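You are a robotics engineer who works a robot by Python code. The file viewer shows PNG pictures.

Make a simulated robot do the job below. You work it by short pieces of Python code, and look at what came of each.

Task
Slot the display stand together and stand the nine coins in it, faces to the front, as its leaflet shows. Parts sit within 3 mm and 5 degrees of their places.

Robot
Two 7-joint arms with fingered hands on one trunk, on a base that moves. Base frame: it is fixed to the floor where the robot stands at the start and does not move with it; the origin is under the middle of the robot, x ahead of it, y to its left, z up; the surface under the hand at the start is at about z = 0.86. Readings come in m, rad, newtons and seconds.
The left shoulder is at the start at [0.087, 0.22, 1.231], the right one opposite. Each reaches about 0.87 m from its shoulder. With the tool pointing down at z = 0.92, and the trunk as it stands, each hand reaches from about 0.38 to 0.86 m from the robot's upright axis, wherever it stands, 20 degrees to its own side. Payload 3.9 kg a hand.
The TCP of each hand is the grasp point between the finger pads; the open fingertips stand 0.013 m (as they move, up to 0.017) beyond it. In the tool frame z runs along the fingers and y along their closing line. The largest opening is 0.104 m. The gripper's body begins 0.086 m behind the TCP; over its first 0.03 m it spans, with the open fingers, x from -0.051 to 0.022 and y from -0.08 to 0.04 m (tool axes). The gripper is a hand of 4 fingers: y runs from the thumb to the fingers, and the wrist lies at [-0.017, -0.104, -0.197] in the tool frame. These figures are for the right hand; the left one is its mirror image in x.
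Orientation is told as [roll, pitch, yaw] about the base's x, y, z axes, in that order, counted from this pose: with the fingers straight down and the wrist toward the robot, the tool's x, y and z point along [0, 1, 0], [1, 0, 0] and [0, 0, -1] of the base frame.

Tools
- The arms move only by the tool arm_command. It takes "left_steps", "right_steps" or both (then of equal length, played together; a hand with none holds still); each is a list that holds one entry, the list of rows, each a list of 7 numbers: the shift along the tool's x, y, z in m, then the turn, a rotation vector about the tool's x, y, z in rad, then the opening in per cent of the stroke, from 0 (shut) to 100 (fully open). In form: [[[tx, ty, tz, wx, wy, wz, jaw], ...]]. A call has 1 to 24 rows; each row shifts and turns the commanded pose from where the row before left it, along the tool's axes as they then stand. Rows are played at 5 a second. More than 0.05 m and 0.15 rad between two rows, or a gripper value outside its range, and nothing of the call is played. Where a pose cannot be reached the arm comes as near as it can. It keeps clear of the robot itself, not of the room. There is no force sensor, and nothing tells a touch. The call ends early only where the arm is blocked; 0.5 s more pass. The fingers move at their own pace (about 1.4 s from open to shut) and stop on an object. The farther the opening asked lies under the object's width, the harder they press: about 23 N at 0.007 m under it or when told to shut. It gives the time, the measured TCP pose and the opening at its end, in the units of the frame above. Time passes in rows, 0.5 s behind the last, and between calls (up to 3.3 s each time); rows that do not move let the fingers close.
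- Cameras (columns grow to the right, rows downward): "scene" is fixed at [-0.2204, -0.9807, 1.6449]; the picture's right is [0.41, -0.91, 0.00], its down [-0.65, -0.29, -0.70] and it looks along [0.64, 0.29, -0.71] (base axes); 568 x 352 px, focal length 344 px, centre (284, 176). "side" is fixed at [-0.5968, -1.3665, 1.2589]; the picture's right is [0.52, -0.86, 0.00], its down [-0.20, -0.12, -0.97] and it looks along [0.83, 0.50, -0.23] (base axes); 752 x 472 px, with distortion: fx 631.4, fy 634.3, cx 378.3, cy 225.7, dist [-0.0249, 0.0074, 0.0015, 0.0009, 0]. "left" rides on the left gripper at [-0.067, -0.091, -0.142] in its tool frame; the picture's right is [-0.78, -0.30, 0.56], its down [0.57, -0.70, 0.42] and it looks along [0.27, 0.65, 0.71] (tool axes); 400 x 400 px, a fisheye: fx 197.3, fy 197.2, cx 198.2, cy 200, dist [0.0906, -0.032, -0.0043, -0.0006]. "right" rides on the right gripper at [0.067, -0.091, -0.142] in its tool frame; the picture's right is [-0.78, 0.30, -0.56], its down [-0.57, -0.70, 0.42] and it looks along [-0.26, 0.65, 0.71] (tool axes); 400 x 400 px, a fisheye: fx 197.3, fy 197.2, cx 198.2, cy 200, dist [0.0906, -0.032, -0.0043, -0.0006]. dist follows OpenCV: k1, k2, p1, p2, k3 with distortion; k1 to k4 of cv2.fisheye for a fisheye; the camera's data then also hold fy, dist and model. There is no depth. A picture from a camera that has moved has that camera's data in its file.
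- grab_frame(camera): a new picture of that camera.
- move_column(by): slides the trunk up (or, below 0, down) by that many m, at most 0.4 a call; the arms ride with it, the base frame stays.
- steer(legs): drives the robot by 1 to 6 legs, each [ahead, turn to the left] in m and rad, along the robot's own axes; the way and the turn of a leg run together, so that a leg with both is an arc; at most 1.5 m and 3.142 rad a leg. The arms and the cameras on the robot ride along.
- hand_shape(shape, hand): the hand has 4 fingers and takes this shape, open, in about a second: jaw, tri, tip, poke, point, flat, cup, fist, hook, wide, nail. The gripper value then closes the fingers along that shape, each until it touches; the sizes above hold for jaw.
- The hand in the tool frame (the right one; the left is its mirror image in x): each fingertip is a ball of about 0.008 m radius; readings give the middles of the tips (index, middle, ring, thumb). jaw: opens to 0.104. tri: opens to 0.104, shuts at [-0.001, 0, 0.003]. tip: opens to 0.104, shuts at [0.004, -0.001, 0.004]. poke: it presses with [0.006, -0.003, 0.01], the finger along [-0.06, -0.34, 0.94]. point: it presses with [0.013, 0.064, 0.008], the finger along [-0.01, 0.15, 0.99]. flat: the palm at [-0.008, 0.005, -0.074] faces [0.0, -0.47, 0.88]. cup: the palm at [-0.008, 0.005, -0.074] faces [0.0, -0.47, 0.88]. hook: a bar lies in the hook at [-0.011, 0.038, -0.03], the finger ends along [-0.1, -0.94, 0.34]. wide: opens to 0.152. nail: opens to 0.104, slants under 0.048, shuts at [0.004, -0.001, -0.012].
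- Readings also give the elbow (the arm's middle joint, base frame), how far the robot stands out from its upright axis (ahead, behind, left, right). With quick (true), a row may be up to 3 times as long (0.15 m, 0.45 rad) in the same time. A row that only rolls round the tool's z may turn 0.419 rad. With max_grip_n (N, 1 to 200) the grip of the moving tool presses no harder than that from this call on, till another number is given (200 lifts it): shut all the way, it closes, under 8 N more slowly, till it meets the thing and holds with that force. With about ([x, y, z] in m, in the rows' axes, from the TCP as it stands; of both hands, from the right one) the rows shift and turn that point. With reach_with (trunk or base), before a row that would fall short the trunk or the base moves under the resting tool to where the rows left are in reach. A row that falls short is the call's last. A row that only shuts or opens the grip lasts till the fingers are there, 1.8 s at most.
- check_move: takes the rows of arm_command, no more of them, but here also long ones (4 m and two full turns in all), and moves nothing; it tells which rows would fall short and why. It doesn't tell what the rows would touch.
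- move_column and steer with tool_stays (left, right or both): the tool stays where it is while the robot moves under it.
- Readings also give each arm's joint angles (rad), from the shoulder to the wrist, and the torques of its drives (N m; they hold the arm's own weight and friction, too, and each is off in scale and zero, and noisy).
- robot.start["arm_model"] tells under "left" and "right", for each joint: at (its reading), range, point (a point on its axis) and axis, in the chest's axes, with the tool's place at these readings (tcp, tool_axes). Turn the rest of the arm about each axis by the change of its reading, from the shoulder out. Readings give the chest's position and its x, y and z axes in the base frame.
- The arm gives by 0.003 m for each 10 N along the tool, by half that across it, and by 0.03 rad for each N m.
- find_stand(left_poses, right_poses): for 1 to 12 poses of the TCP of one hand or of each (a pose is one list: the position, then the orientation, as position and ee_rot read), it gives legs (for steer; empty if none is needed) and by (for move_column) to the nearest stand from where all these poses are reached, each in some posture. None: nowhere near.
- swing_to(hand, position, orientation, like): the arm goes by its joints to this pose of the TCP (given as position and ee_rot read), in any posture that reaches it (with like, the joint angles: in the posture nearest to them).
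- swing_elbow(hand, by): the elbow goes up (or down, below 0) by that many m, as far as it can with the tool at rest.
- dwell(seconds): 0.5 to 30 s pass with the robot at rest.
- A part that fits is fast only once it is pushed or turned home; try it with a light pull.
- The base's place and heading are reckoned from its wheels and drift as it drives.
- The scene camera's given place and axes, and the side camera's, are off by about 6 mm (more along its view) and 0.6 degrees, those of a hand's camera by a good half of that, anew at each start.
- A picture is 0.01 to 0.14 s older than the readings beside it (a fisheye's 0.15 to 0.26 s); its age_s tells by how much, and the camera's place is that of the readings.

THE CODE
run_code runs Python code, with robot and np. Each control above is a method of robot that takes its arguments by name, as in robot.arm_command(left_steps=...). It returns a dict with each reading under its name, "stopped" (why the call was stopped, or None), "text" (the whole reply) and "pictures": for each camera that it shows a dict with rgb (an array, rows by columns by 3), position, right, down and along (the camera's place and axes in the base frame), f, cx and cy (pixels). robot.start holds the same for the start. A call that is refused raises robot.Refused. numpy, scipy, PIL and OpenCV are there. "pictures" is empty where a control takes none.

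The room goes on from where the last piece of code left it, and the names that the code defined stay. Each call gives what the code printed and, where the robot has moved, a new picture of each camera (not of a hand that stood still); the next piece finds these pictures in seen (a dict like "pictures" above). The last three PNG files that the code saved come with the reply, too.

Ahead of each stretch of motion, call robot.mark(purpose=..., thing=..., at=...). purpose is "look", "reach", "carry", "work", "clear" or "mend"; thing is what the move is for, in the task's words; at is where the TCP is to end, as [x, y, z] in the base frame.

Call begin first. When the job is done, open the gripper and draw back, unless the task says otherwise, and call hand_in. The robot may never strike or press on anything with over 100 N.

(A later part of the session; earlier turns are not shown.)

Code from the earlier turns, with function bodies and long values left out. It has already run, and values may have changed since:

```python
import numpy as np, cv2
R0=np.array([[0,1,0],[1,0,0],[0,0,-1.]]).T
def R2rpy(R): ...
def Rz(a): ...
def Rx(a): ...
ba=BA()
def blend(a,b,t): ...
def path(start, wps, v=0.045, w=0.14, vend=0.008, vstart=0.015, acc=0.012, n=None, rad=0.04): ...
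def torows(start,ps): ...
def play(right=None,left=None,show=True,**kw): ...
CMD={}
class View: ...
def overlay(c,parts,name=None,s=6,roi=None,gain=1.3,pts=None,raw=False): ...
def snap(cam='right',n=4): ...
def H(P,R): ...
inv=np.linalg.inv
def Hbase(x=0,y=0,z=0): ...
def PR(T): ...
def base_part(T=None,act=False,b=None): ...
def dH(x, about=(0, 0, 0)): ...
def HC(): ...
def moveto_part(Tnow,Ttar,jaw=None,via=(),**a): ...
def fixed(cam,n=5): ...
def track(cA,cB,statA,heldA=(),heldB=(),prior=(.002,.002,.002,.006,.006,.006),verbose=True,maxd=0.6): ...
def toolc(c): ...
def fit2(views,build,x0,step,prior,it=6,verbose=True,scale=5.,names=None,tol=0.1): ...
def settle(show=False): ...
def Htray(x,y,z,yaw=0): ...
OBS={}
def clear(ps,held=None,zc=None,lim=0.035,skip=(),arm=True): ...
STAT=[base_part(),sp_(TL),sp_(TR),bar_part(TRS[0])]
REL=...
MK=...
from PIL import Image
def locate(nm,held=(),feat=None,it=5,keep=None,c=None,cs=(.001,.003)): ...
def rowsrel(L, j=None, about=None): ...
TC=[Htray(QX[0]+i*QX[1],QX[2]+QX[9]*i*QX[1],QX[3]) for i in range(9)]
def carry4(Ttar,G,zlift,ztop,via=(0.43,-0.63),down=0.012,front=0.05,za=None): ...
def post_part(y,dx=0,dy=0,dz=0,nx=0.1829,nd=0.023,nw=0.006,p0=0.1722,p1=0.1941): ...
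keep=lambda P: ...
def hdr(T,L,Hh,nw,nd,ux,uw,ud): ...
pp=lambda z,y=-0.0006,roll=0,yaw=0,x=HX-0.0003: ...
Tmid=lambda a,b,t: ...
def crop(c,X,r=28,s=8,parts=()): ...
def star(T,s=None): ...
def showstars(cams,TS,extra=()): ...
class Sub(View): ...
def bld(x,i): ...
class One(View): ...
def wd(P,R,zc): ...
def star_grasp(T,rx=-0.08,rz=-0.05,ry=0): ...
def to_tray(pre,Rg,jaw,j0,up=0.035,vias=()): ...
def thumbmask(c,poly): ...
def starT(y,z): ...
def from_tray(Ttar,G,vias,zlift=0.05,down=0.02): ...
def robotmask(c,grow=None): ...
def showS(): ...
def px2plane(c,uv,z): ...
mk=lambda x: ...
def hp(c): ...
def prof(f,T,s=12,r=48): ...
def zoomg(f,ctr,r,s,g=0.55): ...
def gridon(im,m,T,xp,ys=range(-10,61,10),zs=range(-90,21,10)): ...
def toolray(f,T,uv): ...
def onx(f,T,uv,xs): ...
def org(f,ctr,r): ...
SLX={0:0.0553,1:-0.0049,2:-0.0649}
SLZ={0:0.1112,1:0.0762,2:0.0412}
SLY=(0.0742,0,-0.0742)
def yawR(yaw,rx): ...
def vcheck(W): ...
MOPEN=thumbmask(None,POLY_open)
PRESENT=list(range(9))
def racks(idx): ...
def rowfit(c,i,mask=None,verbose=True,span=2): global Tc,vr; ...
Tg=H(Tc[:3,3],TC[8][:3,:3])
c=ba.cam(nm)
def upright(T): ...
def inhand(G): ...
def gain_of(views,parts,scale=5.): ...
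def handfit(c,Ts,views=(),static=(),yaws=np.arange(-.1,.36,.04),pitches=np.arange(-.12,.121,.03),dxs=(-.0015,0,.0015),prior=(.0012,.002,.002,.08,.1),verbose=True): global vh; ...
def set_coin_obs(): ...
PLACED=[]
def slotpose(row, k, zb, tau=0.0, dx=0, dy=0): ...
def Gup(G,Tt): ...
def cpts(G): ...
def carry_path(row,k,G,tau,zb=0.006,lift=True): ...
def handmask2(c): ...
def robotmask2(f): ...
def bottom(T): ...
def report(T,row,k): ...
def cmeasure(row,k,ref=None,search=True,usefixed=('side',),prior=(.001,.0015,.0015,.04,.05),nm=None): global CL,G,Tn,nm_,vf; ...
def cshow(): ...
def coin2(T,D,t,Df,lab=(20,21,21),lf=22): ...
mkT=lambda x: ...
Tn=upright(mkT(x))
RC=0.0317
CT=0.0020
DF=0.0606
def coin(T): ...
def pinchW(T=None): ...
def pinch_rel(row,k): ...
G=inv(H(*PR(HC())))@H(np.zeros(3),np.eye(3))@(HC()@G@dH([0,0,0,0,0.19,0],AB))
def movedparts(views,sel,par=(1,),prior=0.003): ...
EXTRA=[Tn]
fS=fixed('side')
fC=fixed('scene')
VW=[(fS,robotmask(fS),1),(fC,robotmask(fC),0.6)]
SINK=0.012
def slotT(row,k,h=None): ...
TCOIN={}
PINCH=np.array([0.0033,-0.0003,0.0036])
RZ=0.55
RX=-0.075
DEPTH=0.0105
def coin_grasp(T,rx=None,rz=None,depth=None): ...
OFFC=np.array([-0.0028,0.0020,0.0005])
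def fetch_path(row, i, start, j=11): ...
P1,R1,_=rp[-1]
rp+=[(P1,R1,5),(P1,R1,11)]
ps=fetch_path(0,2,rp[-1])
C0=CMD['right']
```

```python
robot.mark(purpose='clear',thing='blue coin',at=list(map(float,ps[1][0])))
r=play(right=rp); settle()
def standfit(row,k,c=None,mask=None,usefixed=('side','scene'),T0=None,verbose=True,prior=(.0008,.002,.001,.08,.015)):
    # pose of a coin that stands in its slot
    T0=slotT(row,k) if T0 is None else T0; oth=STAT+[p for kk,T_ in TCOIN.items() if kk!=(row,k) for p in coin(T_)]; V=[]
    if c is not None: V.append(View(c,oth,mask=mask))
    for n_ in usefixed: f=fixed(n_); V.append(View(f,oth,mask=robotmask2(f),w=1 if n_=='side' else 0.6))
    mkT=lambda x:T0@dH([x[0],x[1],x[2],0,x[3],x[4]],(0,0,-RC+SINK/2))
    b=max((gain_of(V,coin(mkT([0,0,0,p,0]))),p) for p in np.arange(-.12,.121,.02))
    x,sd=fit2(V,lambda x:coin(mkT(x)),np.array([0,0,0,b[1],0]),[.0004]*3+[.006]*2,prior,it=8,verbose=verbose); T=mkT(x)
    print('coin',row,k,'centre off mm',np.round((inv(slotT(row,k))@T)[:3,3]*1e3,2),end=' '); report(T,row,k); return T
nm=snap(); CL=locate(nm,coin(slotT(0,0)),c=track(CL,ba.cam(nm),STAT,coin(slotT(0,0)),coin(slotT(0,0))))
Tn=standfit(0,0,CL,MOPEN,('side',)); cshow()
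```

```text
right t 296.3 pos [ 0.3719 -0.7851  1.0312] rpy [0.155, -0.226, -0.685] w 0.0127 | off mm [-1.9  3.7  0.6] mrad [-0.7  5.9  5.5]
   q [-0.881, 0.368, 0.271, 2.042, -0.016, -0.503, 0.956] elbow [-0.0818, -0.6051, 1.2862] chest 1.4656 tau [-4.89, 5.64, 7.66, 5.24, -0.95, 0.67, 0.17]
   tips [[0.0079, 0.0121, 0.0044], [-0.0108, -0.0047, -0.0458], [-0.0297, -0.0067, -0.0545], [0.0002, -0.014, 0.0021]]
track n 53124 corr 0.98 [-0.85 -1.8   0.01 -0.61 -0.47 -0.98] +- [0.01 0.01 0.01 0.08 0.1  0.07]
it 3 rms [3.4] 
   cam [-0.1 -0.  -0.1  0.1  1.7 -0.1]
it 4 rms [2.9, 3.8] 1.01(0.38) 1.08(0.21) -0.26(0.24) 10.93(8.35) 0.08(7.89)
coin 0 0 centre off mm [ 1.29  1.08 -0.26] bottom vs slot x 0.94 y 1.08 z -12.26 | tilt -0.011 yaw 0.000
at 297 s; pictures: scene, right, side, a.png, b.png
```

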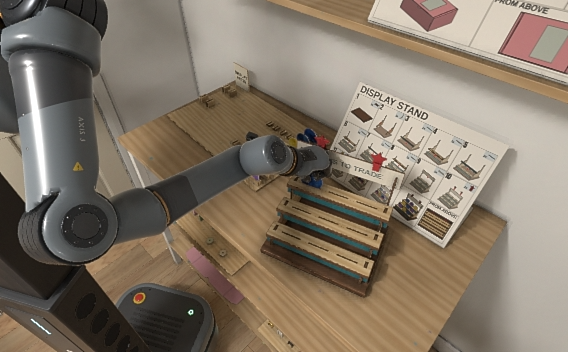

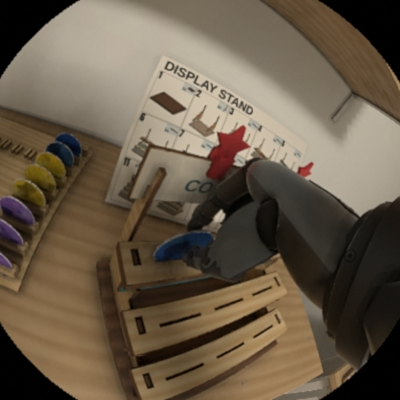

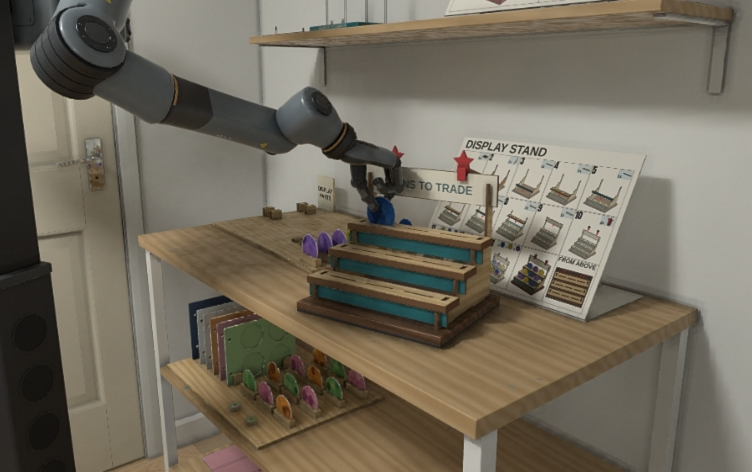

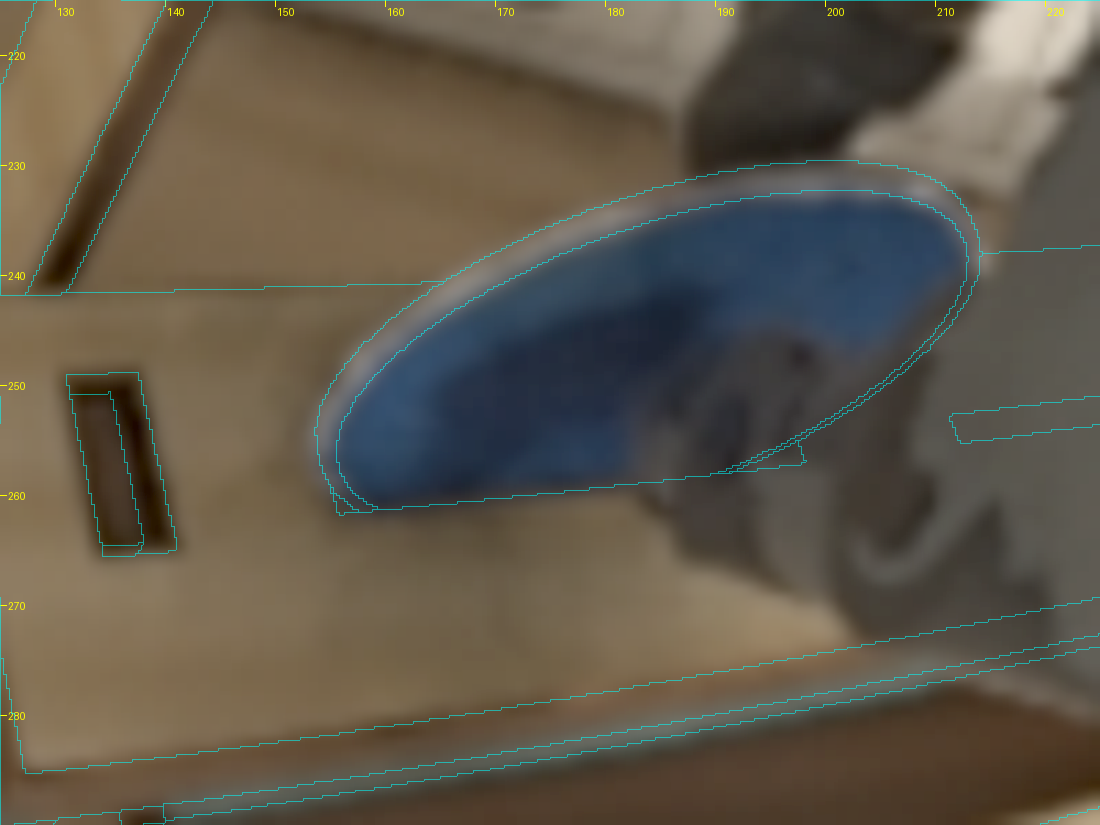

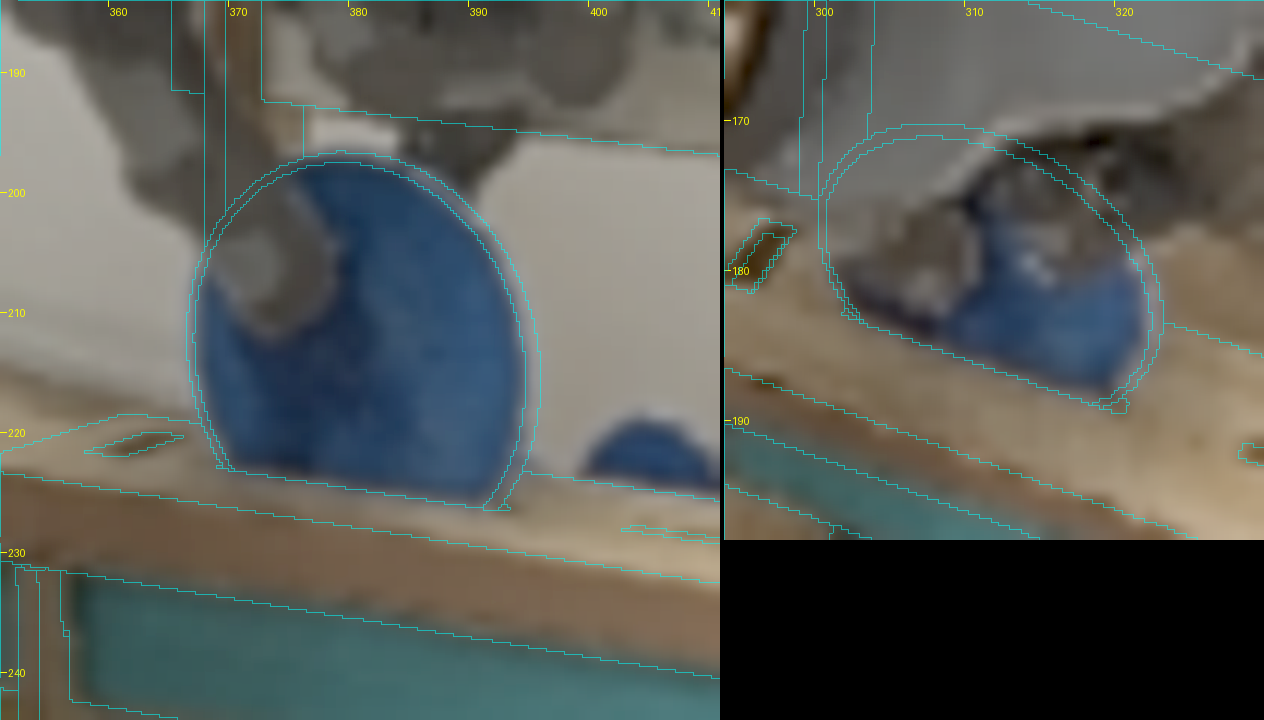

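```python
def coinS(T): return coin2(T,2*RC,CT,DF,(27,27,27),28)
MK['coin']=coinS
def placed(row,k,T):
    if (row,k) not in PLACED: PLACED.append((row,k))
    TCOIN[(row,k)]=T; global STAT
    STAT=[base_part()]+[p for k_,T_ in REL for p in MK[k_](Hbase()@T_)]+[p for T_ in TCOIN.values() for p in coinS(T_)]; set_coin_obs()
def standfit(row,k,c=None,mask=None,usefixed=('side','scene'),T0=None,verbose=True,prior=(.0008,.002,.001,.08,.015)):
    T0=slotT(row,k) if T0 is None else T0; V=[]
    oth=[base_part()]+[p for k_,T_ in REL for p in MK[k_](Hbase()@T_)]+[p for kk,T_ in TCOIN.items() if kk!=(row,k) for p in coinS(T_)]
    if c is not None: V.append(View(c,oth,mask=mask))
    for n_ in usefixed: f=fixed(n_); V.append(View(f,oth,mask=robotmask2(f),w=1 if n_=='side' else 0.6))
    mkT=lambda x:T0@dH([x[0],x[1],x[2],0,x[3],x[4]],(0,0,-RC+SINK/2))
    b=max((gain_of(V,coin(mkT([0,0,0,p,0]))),p) for p in np.arange(-.12,.121,.02))
    x,sd=fit2(V,lambda x:coin(mkT(x)),np.array([0,0,0,b[1],0]),[.0004]*3+[.006]*2,prior,it=8,verbose=verbose); T=mkT(x)
    print('coin',row,k,'centre off mm',np.round((inv(slotT(row,k))@T)[:3,3]*1e3,2),end=' '); report(T,row,k); return T
placed(0,0,Tn)
def rowfit(c,i,mask=None,verbose=True,span=2):
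    global Tc,vr
    idx=[k for k in range(9) if abs(k-i)<=span]; RT=Htray(0,0,0)[:3,:3]
    def poses(x,s): 
        return {k:H(RT@(x[:3]+s),np.eye(3))@TC[k]@(dH([0,x[4],0,0,x[3],x[5]],(0,0,-RC)) if k==i else np.eye(4)) for k in idx}
    def build(x,s):
        Ps=poses(x,s); sh=RT@(x[:3]+s)
        return [p for k in idx if k in PRESENT for p in coin2(Ps[k],2*RC,CT,DF,(21,21,21),20+2*(k%2))]+[dict(p,o=p['o']+sh) for p in racks(idx)]
    vr=View(c,[],mask=MOPEN if mask is None else mask)
    best=max((gain_of([vr],build(np.zeros(6),np.array([a,b,0]))),a,b) for a in np.arange(-4,4.1,1)*1e-3 for b in (-.002,0,.002))
    s=np.array([best[1],best[2],0]); print('coarse',s*1e3)
    x,sd=fit2([vr],lambda x:build(x,s),np.zeros(6),[.0004]*3+[.006,.0004,.005],[.003,.003,.002,.03,.0015,.02],it=8,verbose=verbose)
    Tc=poses(x,s)[i]; return x,build(x,s)
def hover_look(i):
    global c,Tg,nm
    nm=snap(); c=ba.cam(nm); x,parts=rowfit(c,i)
    overlay(c,parts,'a.png',s=7,roi=(105,205,255,365),gain=1.6)
    Tg=H(Tc[:3,3],TC[i][:3,:3]); seen_=(inv(Tg)@toolc(c)@np.r_[PINCH,1])[:3]; cmd_=(inv(Tg)@HC()@np.r_[PINCH,1])[:3]
    print('pinch in coin: seen',np.round(seen_*1e3,1),'cmd',np.round(cmd_*1e3,1),' want z',round((RC-DEPTH)*1e3,1)); return seen_
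ps=fetch_path(0,2,CMD['right'])
robot.mark(purpose='reach',thing='purple coin',at=list(map(float,coin_grasp(TC[2])[0])))
r=play(right=ps); settle()
sp=hover_look(2)
```

```text
right t 299.6 pos [ 0.5019 -0.6033  0.9546] rpy [0.039, -0.06, -0.956] w 0.0126 | off mm [-2.4  3.1  0.1] mrad [3.1 2.5 3.3]
   q [-0.279, 0.195, -0.136, 1.717, -0.529, -1.183, 1.391] elbow [0.0767, -0.5474, 1.1838] chest 1.4648 tau [5.84, 2.38, 2.63, 6.25, -1.33, 0.39, 0.16]
   tips [[0.0078, 0.0135, 0.0038], [-0.0108, -0.0047, -0.0458], [-0.0297, -0.0067, -0.0545], [0.0002, -0.014, 0.0021]]
coarse [-1.  0.  0.]
it 6 rms [3.0] -0.47(0.05) -0.39(0.11) 1.41(0.14) 3.51(3.71) 0.65(0.36) 18.35(10.39)
pinch in coin: seen [-0.1  1.1 52.2] cmd [ 4.2 -2.3 51.3]  want z 21.2
at 300 s; pictures: scene, right, side, a.png
```

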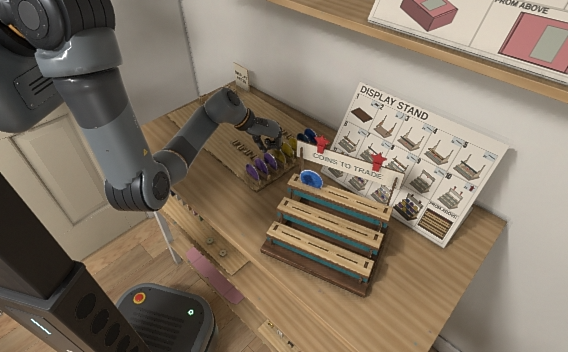

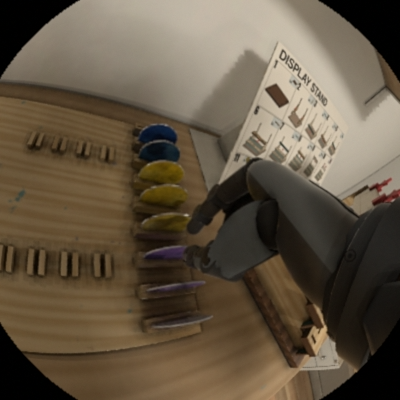

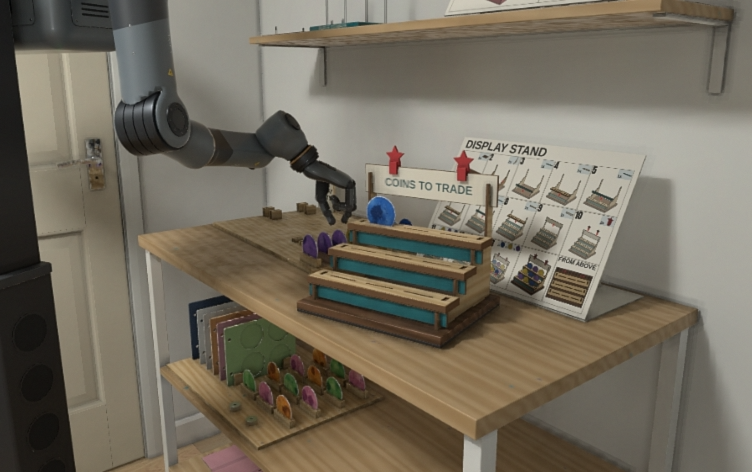

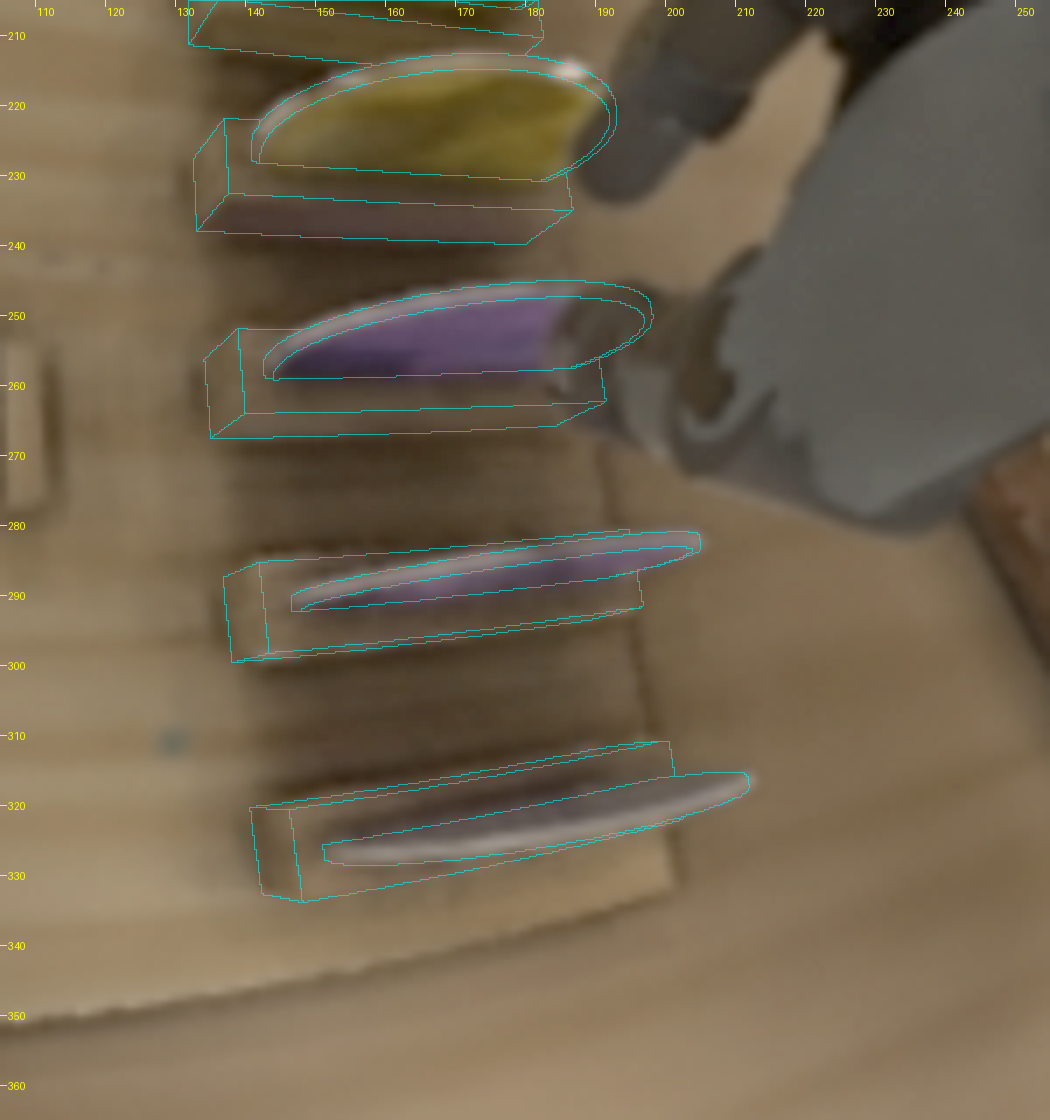

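```python
def descend_rows(sp):
    P0,R0_,j=CMD['right']; d=Tg[:3,:3]@(np.array([0,0,RC-DEPTH])-sp); P1=P0+d
    return [(P0+[d[0],d[1],d[2]*0.4],R0_,j),(P0+[d[0],d[1],d[2]*0.8],R0_,j),(P1,R0_,j)]
r=play(right=descend_rows(sp)); settle()
sp=hover_look(2)
Tt=toolc(c); im,m=zoomg(fixed('side'),(Tt@[0,0.0,-0.015,1])[:3],36,13); Image.fromarray(im).save('b.png')
```

```text
right t 301.0 pos [ 0.5015 -0.6037  0.923 ] rpy [0.036, -0.06, -0.956] w 0.0126 | off mm [-2.5  3.8 -0.5] mrad [1.3 4.9 3.1]
   q [-0.265, 0.202, -0.152, 1.611, -0.548, -1.112, 1.459] elbow [0.0749, -0.5494, 1.1843] chest 1.4646 tau [6.47, 2.2, 3.03, 6.21, -1.3, 0.31, 0.17]
   tips [[0.0078, 0.0135, 0.0038], [-0.0108, -0.0047, -0.0458], [-0.0297, -0.0067, -0.0545], [0.0002, -0.014, 0.0021]]
coarse [-3.  0.  0.]
it 4 rms [3.0] -0.06(0.04) 0.10(0.10) 0.37(0.11) 3.66(3.11) 1.03(0.32) 19.74(8.62)
pinch in coin: seen [-0.3 -0.7 21.2] cmd [ 5.9 -4.3 21.4]  want z 21.2
at 302 s; pictures: scene, right, side, a.png, b.png
```

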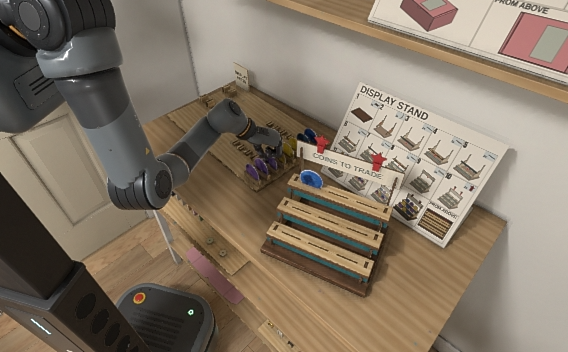

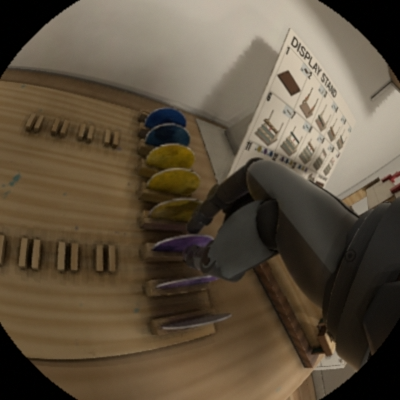

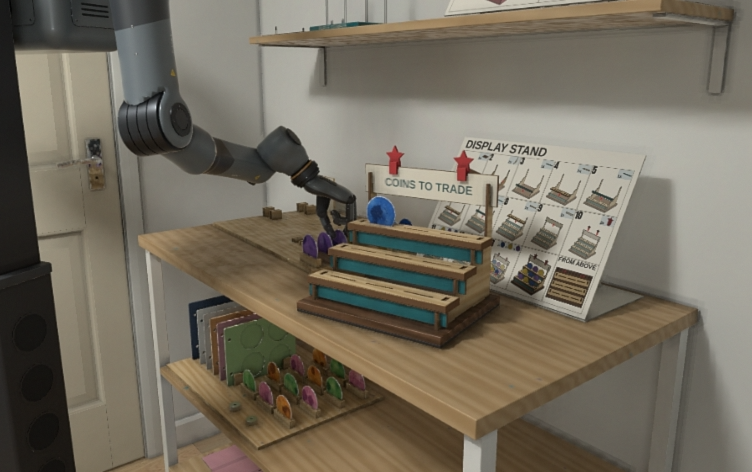

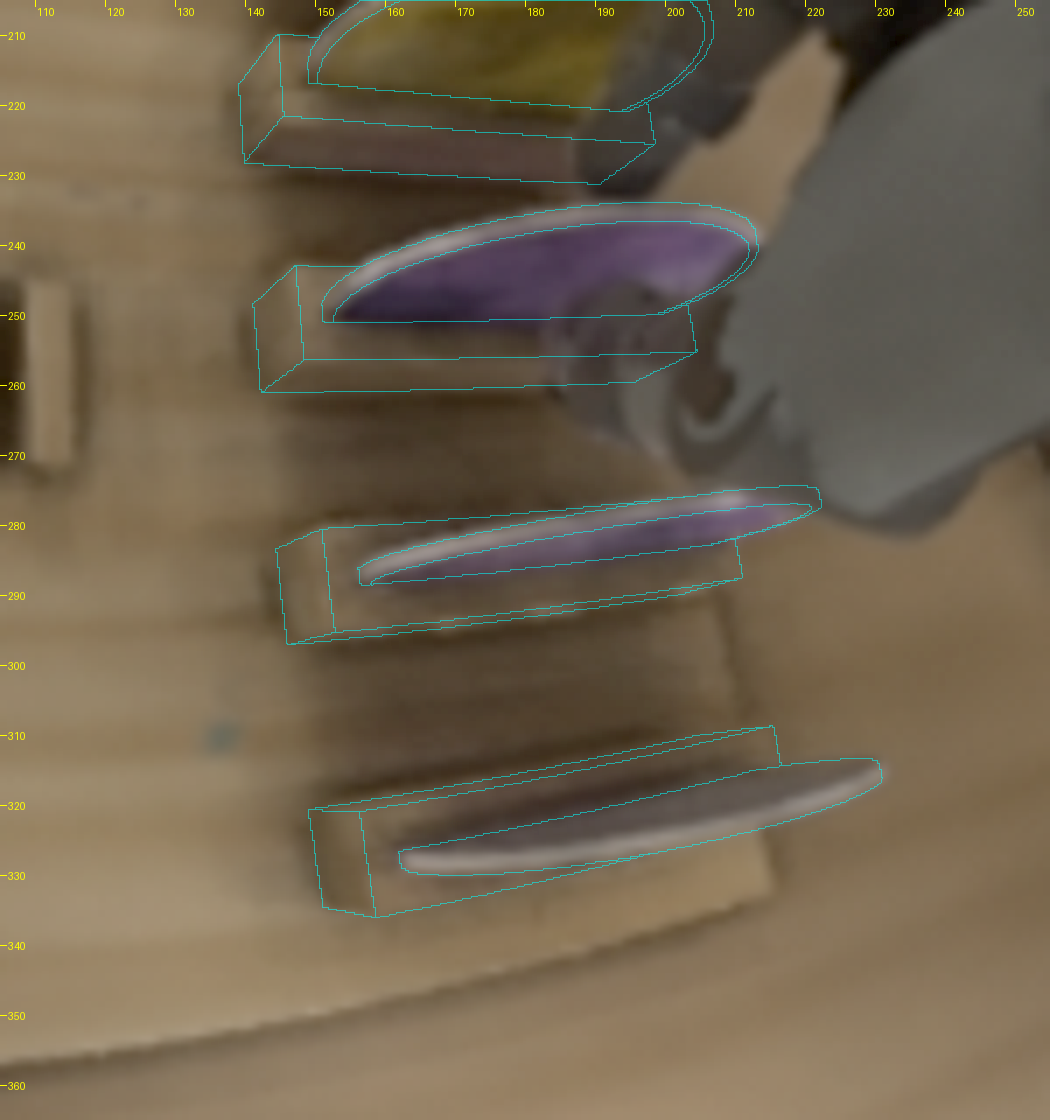

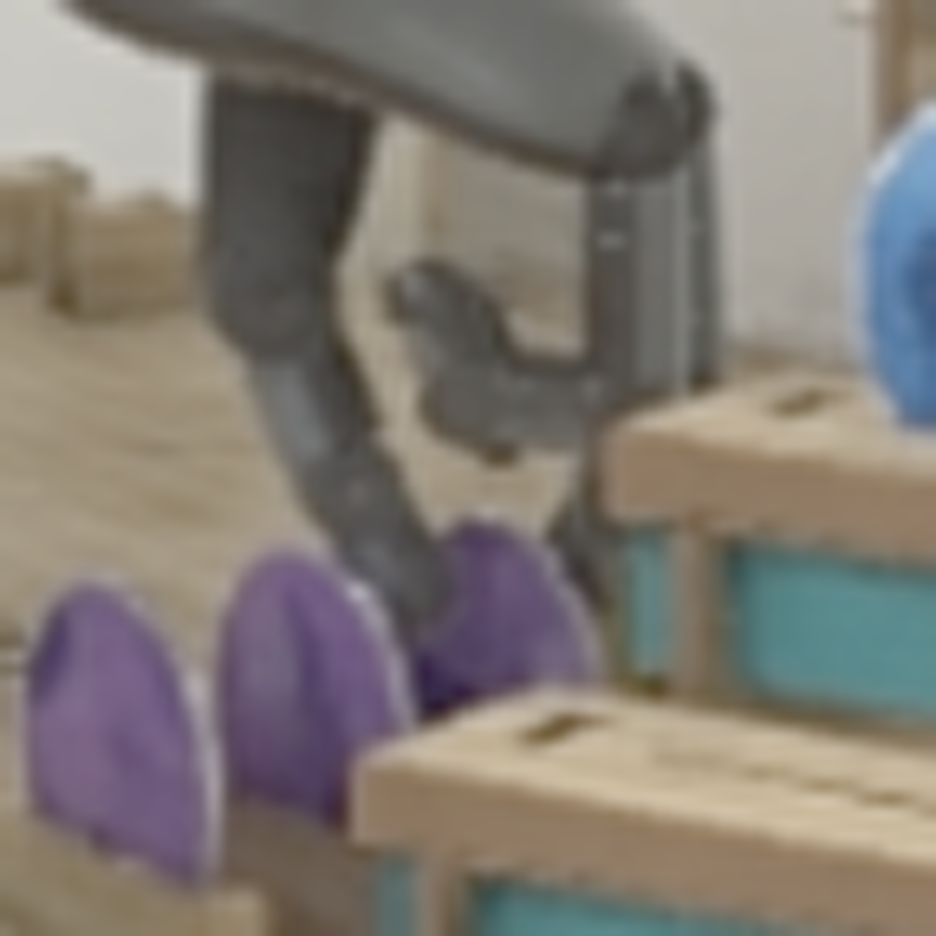

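```python
def Gnom(yaw=0.62,pitch=0.078,depth=0.011,pinch=(0.0034,0.0006,0.0037)):
    R=R0@Rx(-pitch)@Rz(yaw); return inv(H(np.array([0,0,RC-depth])-R@pinch,R))
OFFS=np.array([-0.0010,0.0028,0.001])
def carry_path(row,k,G,tau,zb=0.005,start=None):
    start=start or CMD['right']; P0,R0_,j=start; Tt=H(-OFFS,np.eye(3))@slotpose(row,k,zb,tau)@inv(G); Ph,Rh=PR(Tt); B=Hbase()[:3,:3]
    zt=Ph[2]+0.014; xf={0:0.345,1:0.292,2:0.235}[row]; yw=lambda a:Rz(a)@Rh
    W=[(P0+[0,0,0.03],R0_,j,0.016,0.0),(np.r_[P0[:2],0.998],R0_,j,0.03,0.022)]
    v1=np.array([0.43 if row==0 else 0.39,-0.612 if row==0 else -0.605,max(zt-0.04,1.003)])
    if P0[0]>0.47: W.append((v1,blend((P0,R0_,0),(Ph,yw(0.33),0),0.75)[1],j,None,0.06))
    W.append((np.array([xf,-0.675,zt-0.012 if row==0 else zt]),yw(0.38 if row==0 else 0.2),j,None,0.05))
    if k==0: W.append((Ph+B@[-0.010,0.020,0.013],yw(0.08),j,None,0.03))
    else:
        W.append((Ph+B@[-0.024,SLY[0]-SLY[k],0.016],yw(0.12),j,None,0.04)); W.append((Ph+B@[-0.020,0.008,0.013],yw(0.02),j,None,0.015))
    W.append((Ph,Rh,j,0.012))
    return path(start,W)
def plan_carry(i,row,k,tau,start,show=True):
    ps=carry_path(row,k,Gnom(),tau,start=start)
    if show:
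        for p in ps: print(np.round(p[0],3),np.round(R2rpy(p[1]),2),round(wd(p[0],p[1],1.4656),3))
    O=dict(OBS); OBS.pop('coin%d'%i,0); OBS.pop('coin%db'%i,0); C0=CMD['right']; CMD['right']=ps[2]
    try: clear(ps[3:],cpts(Gnom()),lim=0.02)
    finally: CMD['right']=C0; OBS.update(O)
    return ps
print(inv(Gnom())@G)
P0,R0_,j=CMD['right']; st=(P0+Tg[:3,:3]@[0,0.0007,0],R0_,0)
ps=plan_carry(2,0,1,0.08,st)
print(len(ps),robot.check_move(right_steps=[torows(CMD['right'],ps)])['text'][:100])
```

```text
[[ 0.9881 -0.0034  0.1536 -0.002 ]
 [ 0.0047  1.     -0.0083 -0.0008]
 [-0.1536  0.009   0.9881  0.0005]
 [ 0.      0.      0.      1.    ]]
[ 0.504 -0.607  0.939] [ 0.04 -0.06 -0.96] 0.457
[ 0.504 -0.607  0.954] [ 0.04 -0.06 -0.96] 0.445
[ 0.504 -0.607  0.974] [ 0.04 -0.06 -0.96] 0.43
[ 0.496 -0.607  1.001] [ 0.05 -0.07 -0.91] 0.403
[ 0.475 -0.609  1.008] [ 0.06 -0.08 -0.78] 0.379
[ 0.454 -0.611  1.015] [ 0.07 -0.09 -0.65] 0.357
[ 0.427 -0.619  1.024] [ 0.08 -0.11 -0.52] 0.338
[ 0.392 -0.64   1.036] [ 0.09 -0.12 -0.41] 0.323
[ 0.362 -0.668  1.046] [ 0.09 -0.12 -0.35] 0.32
[ 0.347 -0.706  1.055] [ 0.09 -0.13 -0.38] 0.329
[ 0.346 -0.748  1.06 ] [ 0.09 -0.13 -0.47] 0.345
[ 0.346 -0.79   1.064] [ 0.09 -0.13 -0.56] 0.366
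[ 0.346 -0.826  1.064] [ 0.09 -0.13 -0.62] 0.388
[ 0.348 -0.85   1.061] [ 0.09 -0.13 -0.66] 0.405
[ 0.358 -0.859  1.055] [ 0.09 -0.13 -0.67] 0.416
[ 0.366 -0.862  1.049] [ 0.09 -0.13 -0.68] 0.424
rows 13 near: {'part/shelf3': (4, 13), 'part/step3L': (17, 8), 'part/coinS00': (13, 13), 'hand/coinS00': (18, 10), 'hand/header': (10, 13)}
   min wrist-shoulder 0.319 max 0.424
16 every row is in reach
right fingertips at the last pose, as now bent (base frame): [[0.38, -0.861, 1
at 302 s; pictures: scene, side
```

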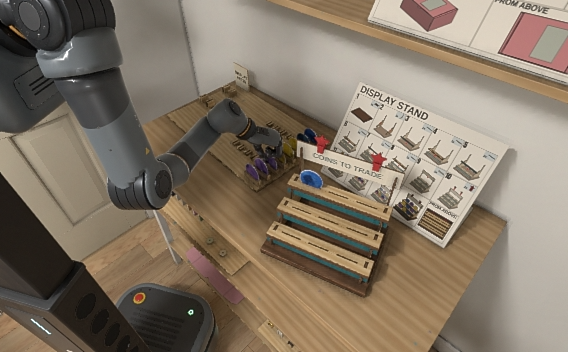

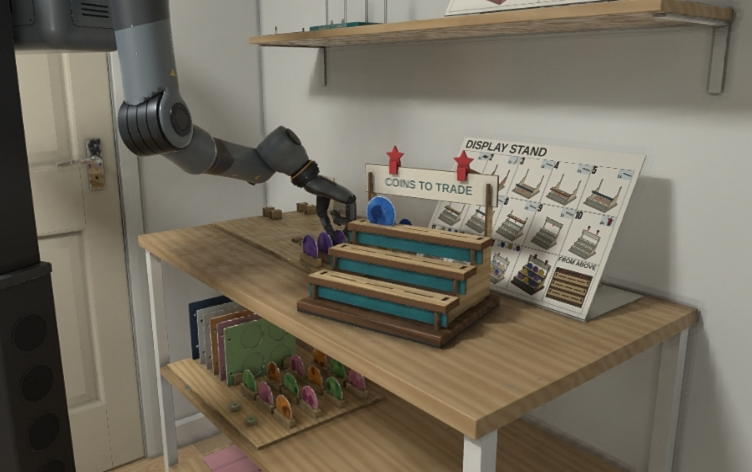

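```python
r=play(right=[(st[0],st[1],9),st],max_grip_n=8)
PRESENT.remove(2); set_coin_obs()
robot.mark(purpose='carry',thing='purple coin',at=list(map(float,PR(slotT(0,1)@inv(Gnom()))[0])))
r=play(right=ps); settle()
G=Gnom(); cmeasure(0,1); cshow()
```

```text
right t 302.8 pos [ 0.5012 -0.603   0.9238] rpy [0.037, -0.058, -0.954] w 0.0 | off mm [-3.1  3.9  0.3] mrad [3.5 5.3 5.2]
   q [-0.265, 0.202, -0.152, 1.613, -0.548, -1.112, 1.457] elbow [0.0749, -0.5494, 1.1843] chest 1.4651 tau [6.37, 2.55, 3.01, 5.69, -1.28, 0.32, 0.19]
   tips [[0.0073, 0.0038, 0.0047], [-0.0115, -0.0043, -0.0476], [-0.0298, -0.0068, -0.0548], [0.0001, -0.0081, 0.0032]]
right t 306.5 pos [ 0.3677 -0.8574  1.0498] rpy [0.096, -0.123, -0.676] w 0.0 | off mm [1.7 5.1 0.4] mrad [6.2 1.9 3.7]
   q [-0.988, 0.771, 0.319, 1.939, 0.248, -0.496, 1.101] elbow [-0.0637, -0.7035, 1.3601] chest 1.4642 tau [-4.31, 7.11, 10.32, 3.19, -0.97, 0.57, 0.13]
   tips [[0.0068, 0.0039, 0.003], [-0.0111, -0.0019, -0.0571], [-0.0306, -0.0044, -0.0652], [-0.0008, -0.0067, 0.0019]]
it 5 rms [3.7] 
   cam [-0.  -1.4  1.3 -1.3 -0.1  1.9]
pred bottom vs slot x 1.07 y 1.92 z 5.83 | tilt 0.079 yaw 0.002
coarse [-1.  0.  0. 20. 40.]
it 6 rms [3.1, 3.7] -1.38(0.24) -1.36(0.21) -0.10(0.25) 6.37(6.53) 21.39(10.59)
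bottom vs slot x -0.63 y 0.61 z 5.60 | tilt 0.073 yaw 0.023
normal in tool [0.596 0.798 0.084] yaw 0.641 pitch 0.084 pinch in coin [-0.5  2.1 21.9]
at 307 s; pictures: scene, right, side, a.png, b.png
```

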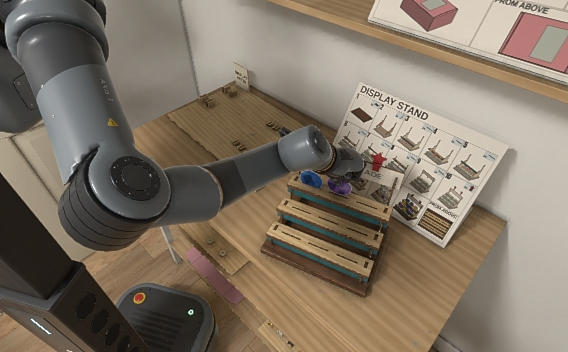

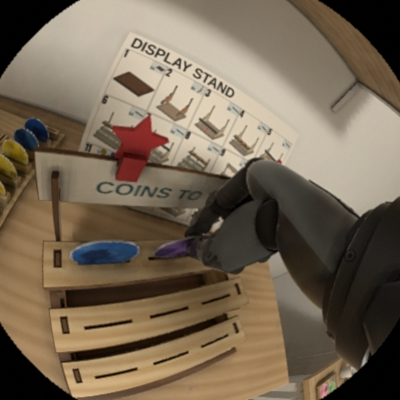

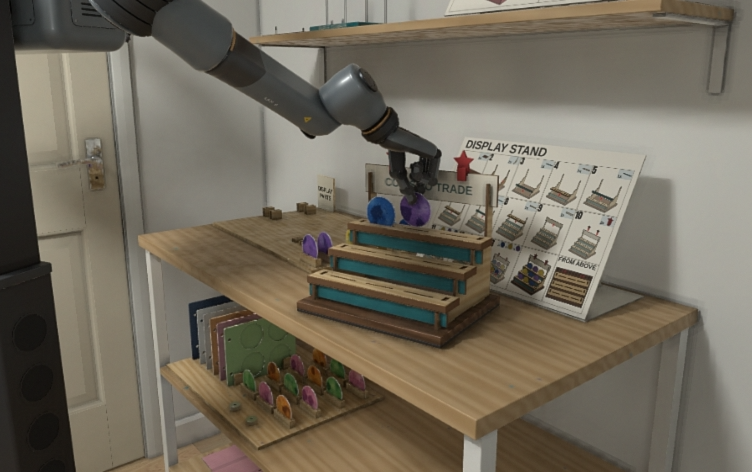

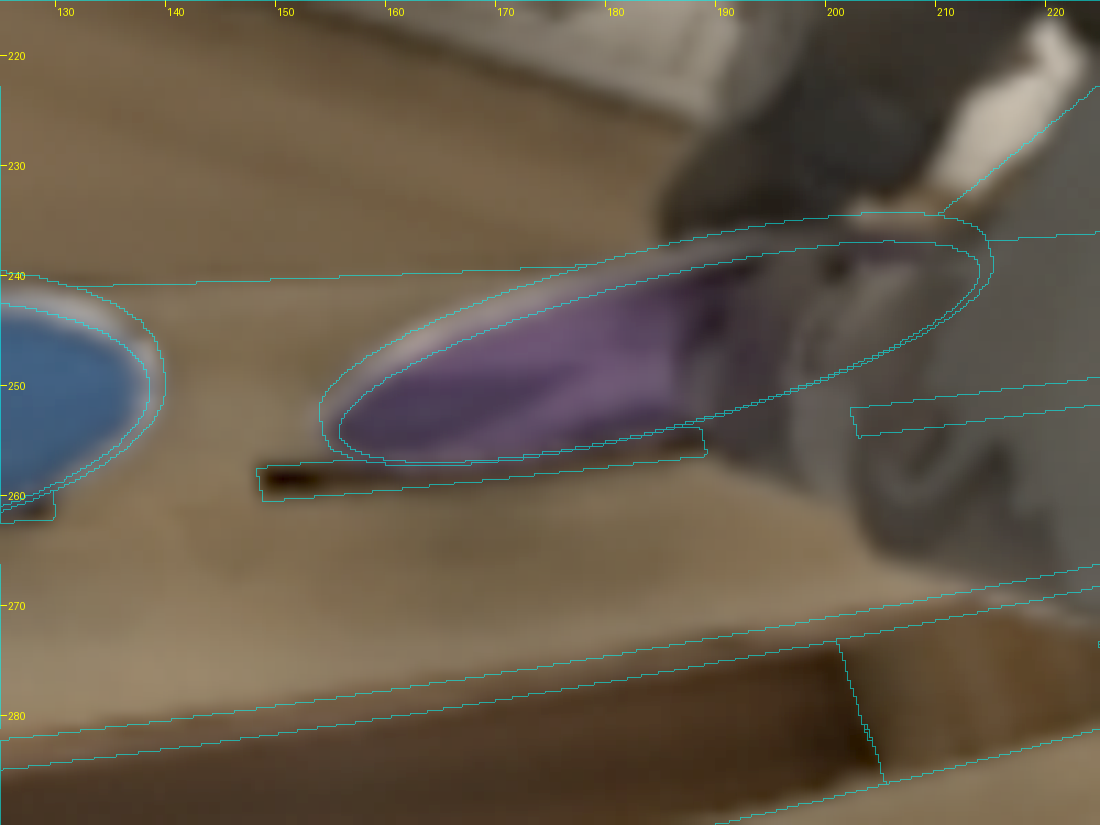

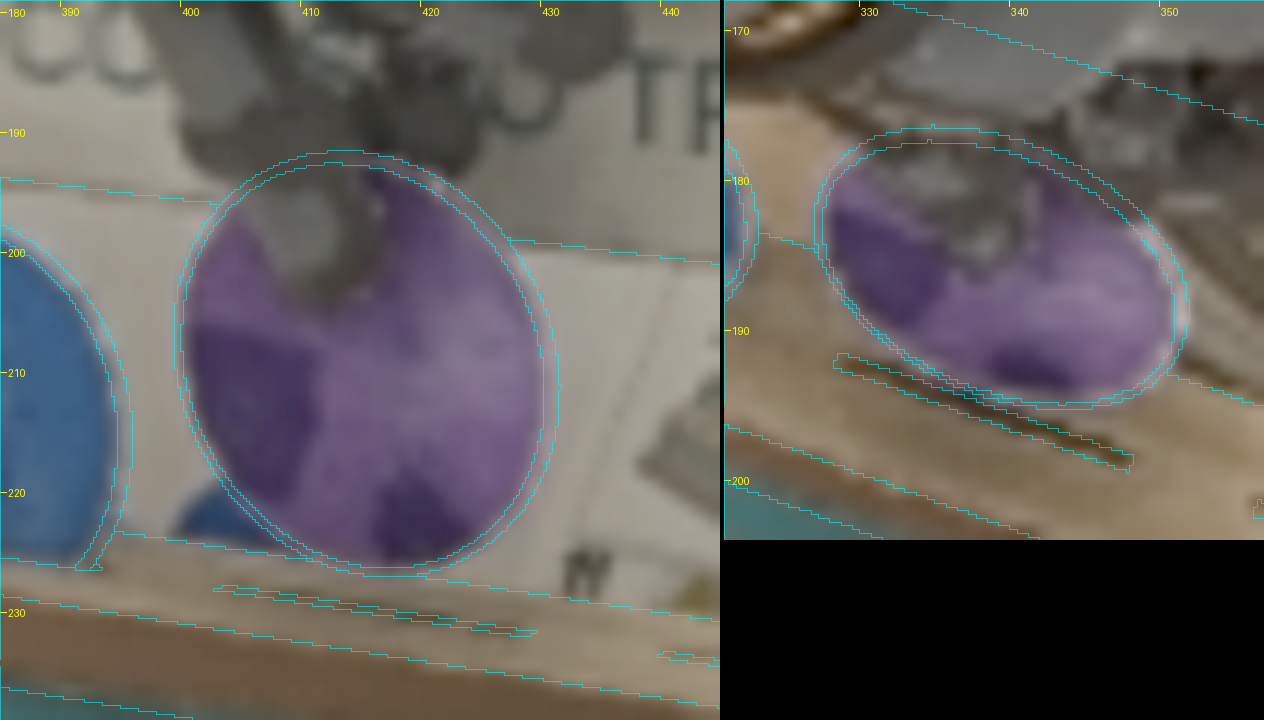

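```python
ps=moveto_part(Tn,slotpose(0,1,0.0015,0.073,dx=0.0003,dy=-0.0003),n=2)
r=play(right=ps); settle()
cmeasure(0,1,ref=CL,search=False); cshow()
```

```text
right t 307.8 pos [ 0.3643 -0.8608  1.0457] rpy [0.096, -0.125, -0.7] w 0.0 | off mm [-2.5  2.5  0.4] mrad [5.  0.2 3. ]
   q [-0.967, 0.745, 0.314, 1.93, 0.223, -0.513, 1.11] elbow [-0.0622, -0.6956, 1.3511] chest 1.4642 tau [-3.95, 7.72, 10.13, 3.15, -0.86, 0.5, 0.15]
   tips [[0.0068, 0.0039, 0.003], [-0.0111, -0.0019, -0.0571], [-0.0306, -0.0044, -0.0652], [-0.0008, -0.0067, 0.0019]]
track n 61278 corr 0.97 [-0.98 -1.58  1.05 -0.12 -0.45  2.21] +- [0.01 0.01 0.01 0.06 0.1  0.06]
it 2 rms [3.7] 
   cam [-0.  -0.   0.  -0.4  0.3 -0.5]
pred bottom vs slot x -0.70 y -0.34 z 0.65 | tilt 0.072 yaw -0.001
coarse [0. 0. 0. 0. 0.]
it 3 rms [3.1, 3.9] 0.06(0.25) 0.23(0.21) 0.08(0.26) -8.24(6.64) 6.82(10.31)
bottom vs slot x -0.21 y -0.09 z 0.76 | tilt 0.080 yaw 0.006
normal in tool [0.602 0.795 0.076] yaw 0.648 pitch 0.076 pinch in coin [-0.6  1.9 21.8]
at 308 s; pictures: scene, right, side, a.png, b.png
```

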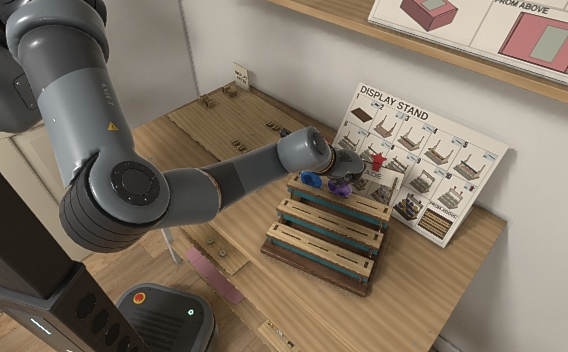

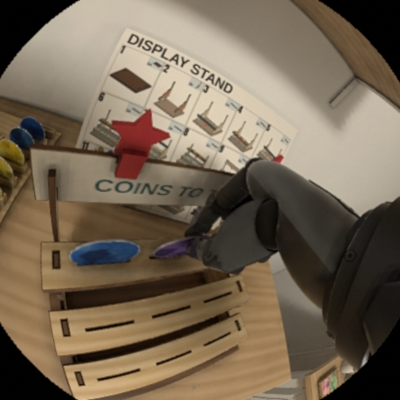

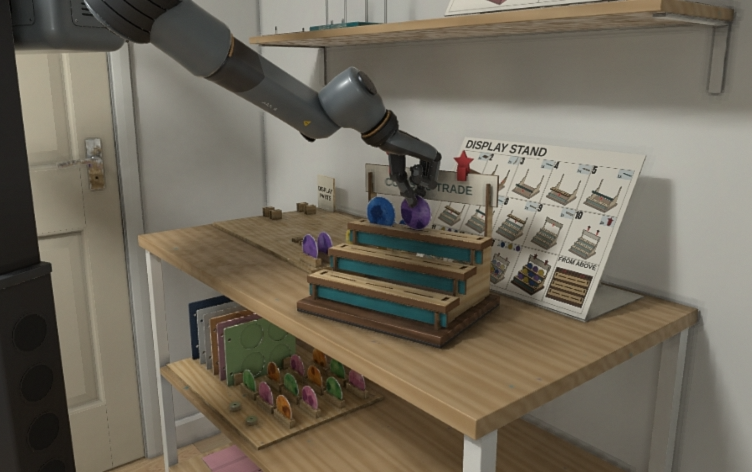

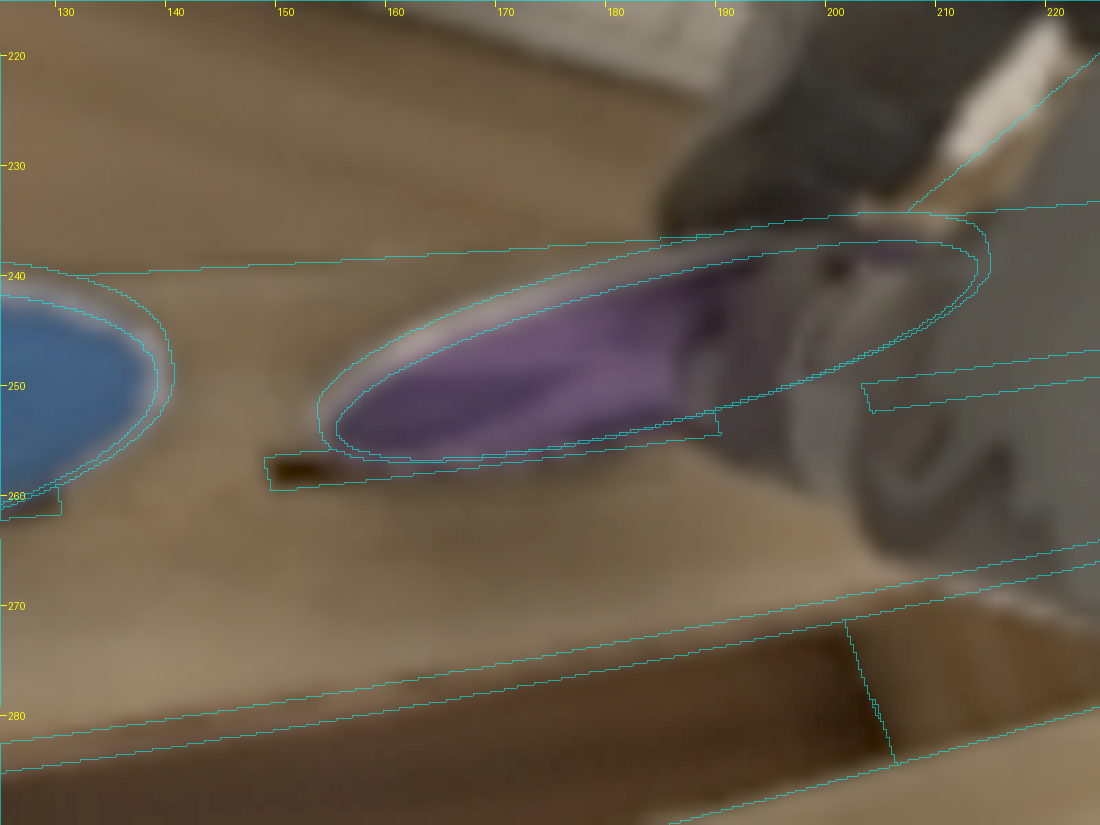

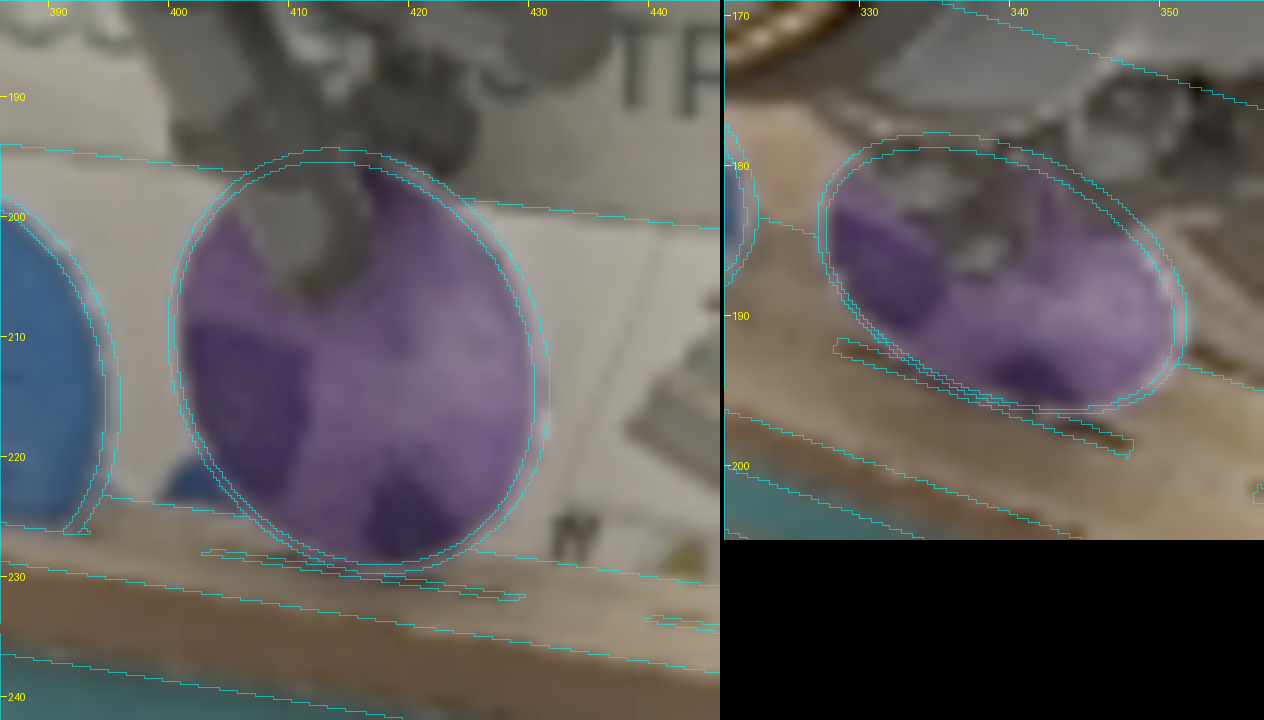

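```python
ps=rowsrel([(0.8,-0.1,0.0),(0.9,-0.3,-2.5),(1.1,-0.4,-5.0)])
r=play(right=ps); settle()
cmeasure(0,1,ref=CL,search=False,prior=(.001,.0015,.003,.04,.05)); cshow(); print(pinch_rel(0,1))
```

```text
right t 309.3 pos [ 0.3652 -0.8607  1.0396] rpy [0.096, -0.125, -0.7] w 0.0 | off mm [-2.7  3.  -0.7] mrad [5.  0.2 3. ]
   q [-0.953, 0.744, 0.307, 1.915, 0.22, -0.508, 1.107] elbow [-0.0566, -0.6928, 1.3475] chest 1.465 tau [-4.09, 7.31, 10.18, 3.29, -0.93, 0.54, 0.14]
   tips [[0.0068, 0.0039, 0.003], [-0.0111, -0.0019, -0.0571], [-0.0306, -0.0044, -0.0652], [-0.0008, -0.0067, 0.0019]]
track n 61932 corr 0.97 [-0.55 -1.09  0.64 -0.83  1.59  0.07] +- [0.01 0.01 0.01 0.05 0.1  0.06]
it 1 rms [3.7] 
   cam [-0.  -0.  -0.  -0.1 -0.  -0. ]
pred bottom vs slot x 0.77 y -1.13 z -3.77 | tilt 0.080 yaw 0.006
coarse [0. 0. 0. 0. 0.]
it 5 rms [3.1, 4.0] 0.54(0.23) 0.32(0.19) -0.31(0.33) -13.22(6.59) -0.87(9.29)
bottom vs slot x 2.02 y -0.81 z -3.97 | tilt 0.094 yaw 0.006
normal in tool [0.602 0.796 0.063] yaw 0.647 pitch 0.063 pinch in coin [-1.   1.8 21.6]
[-2.4408 -0.1058 48.5333]
at 310 s; pictures: scene, right, side, a.png, b.png
```

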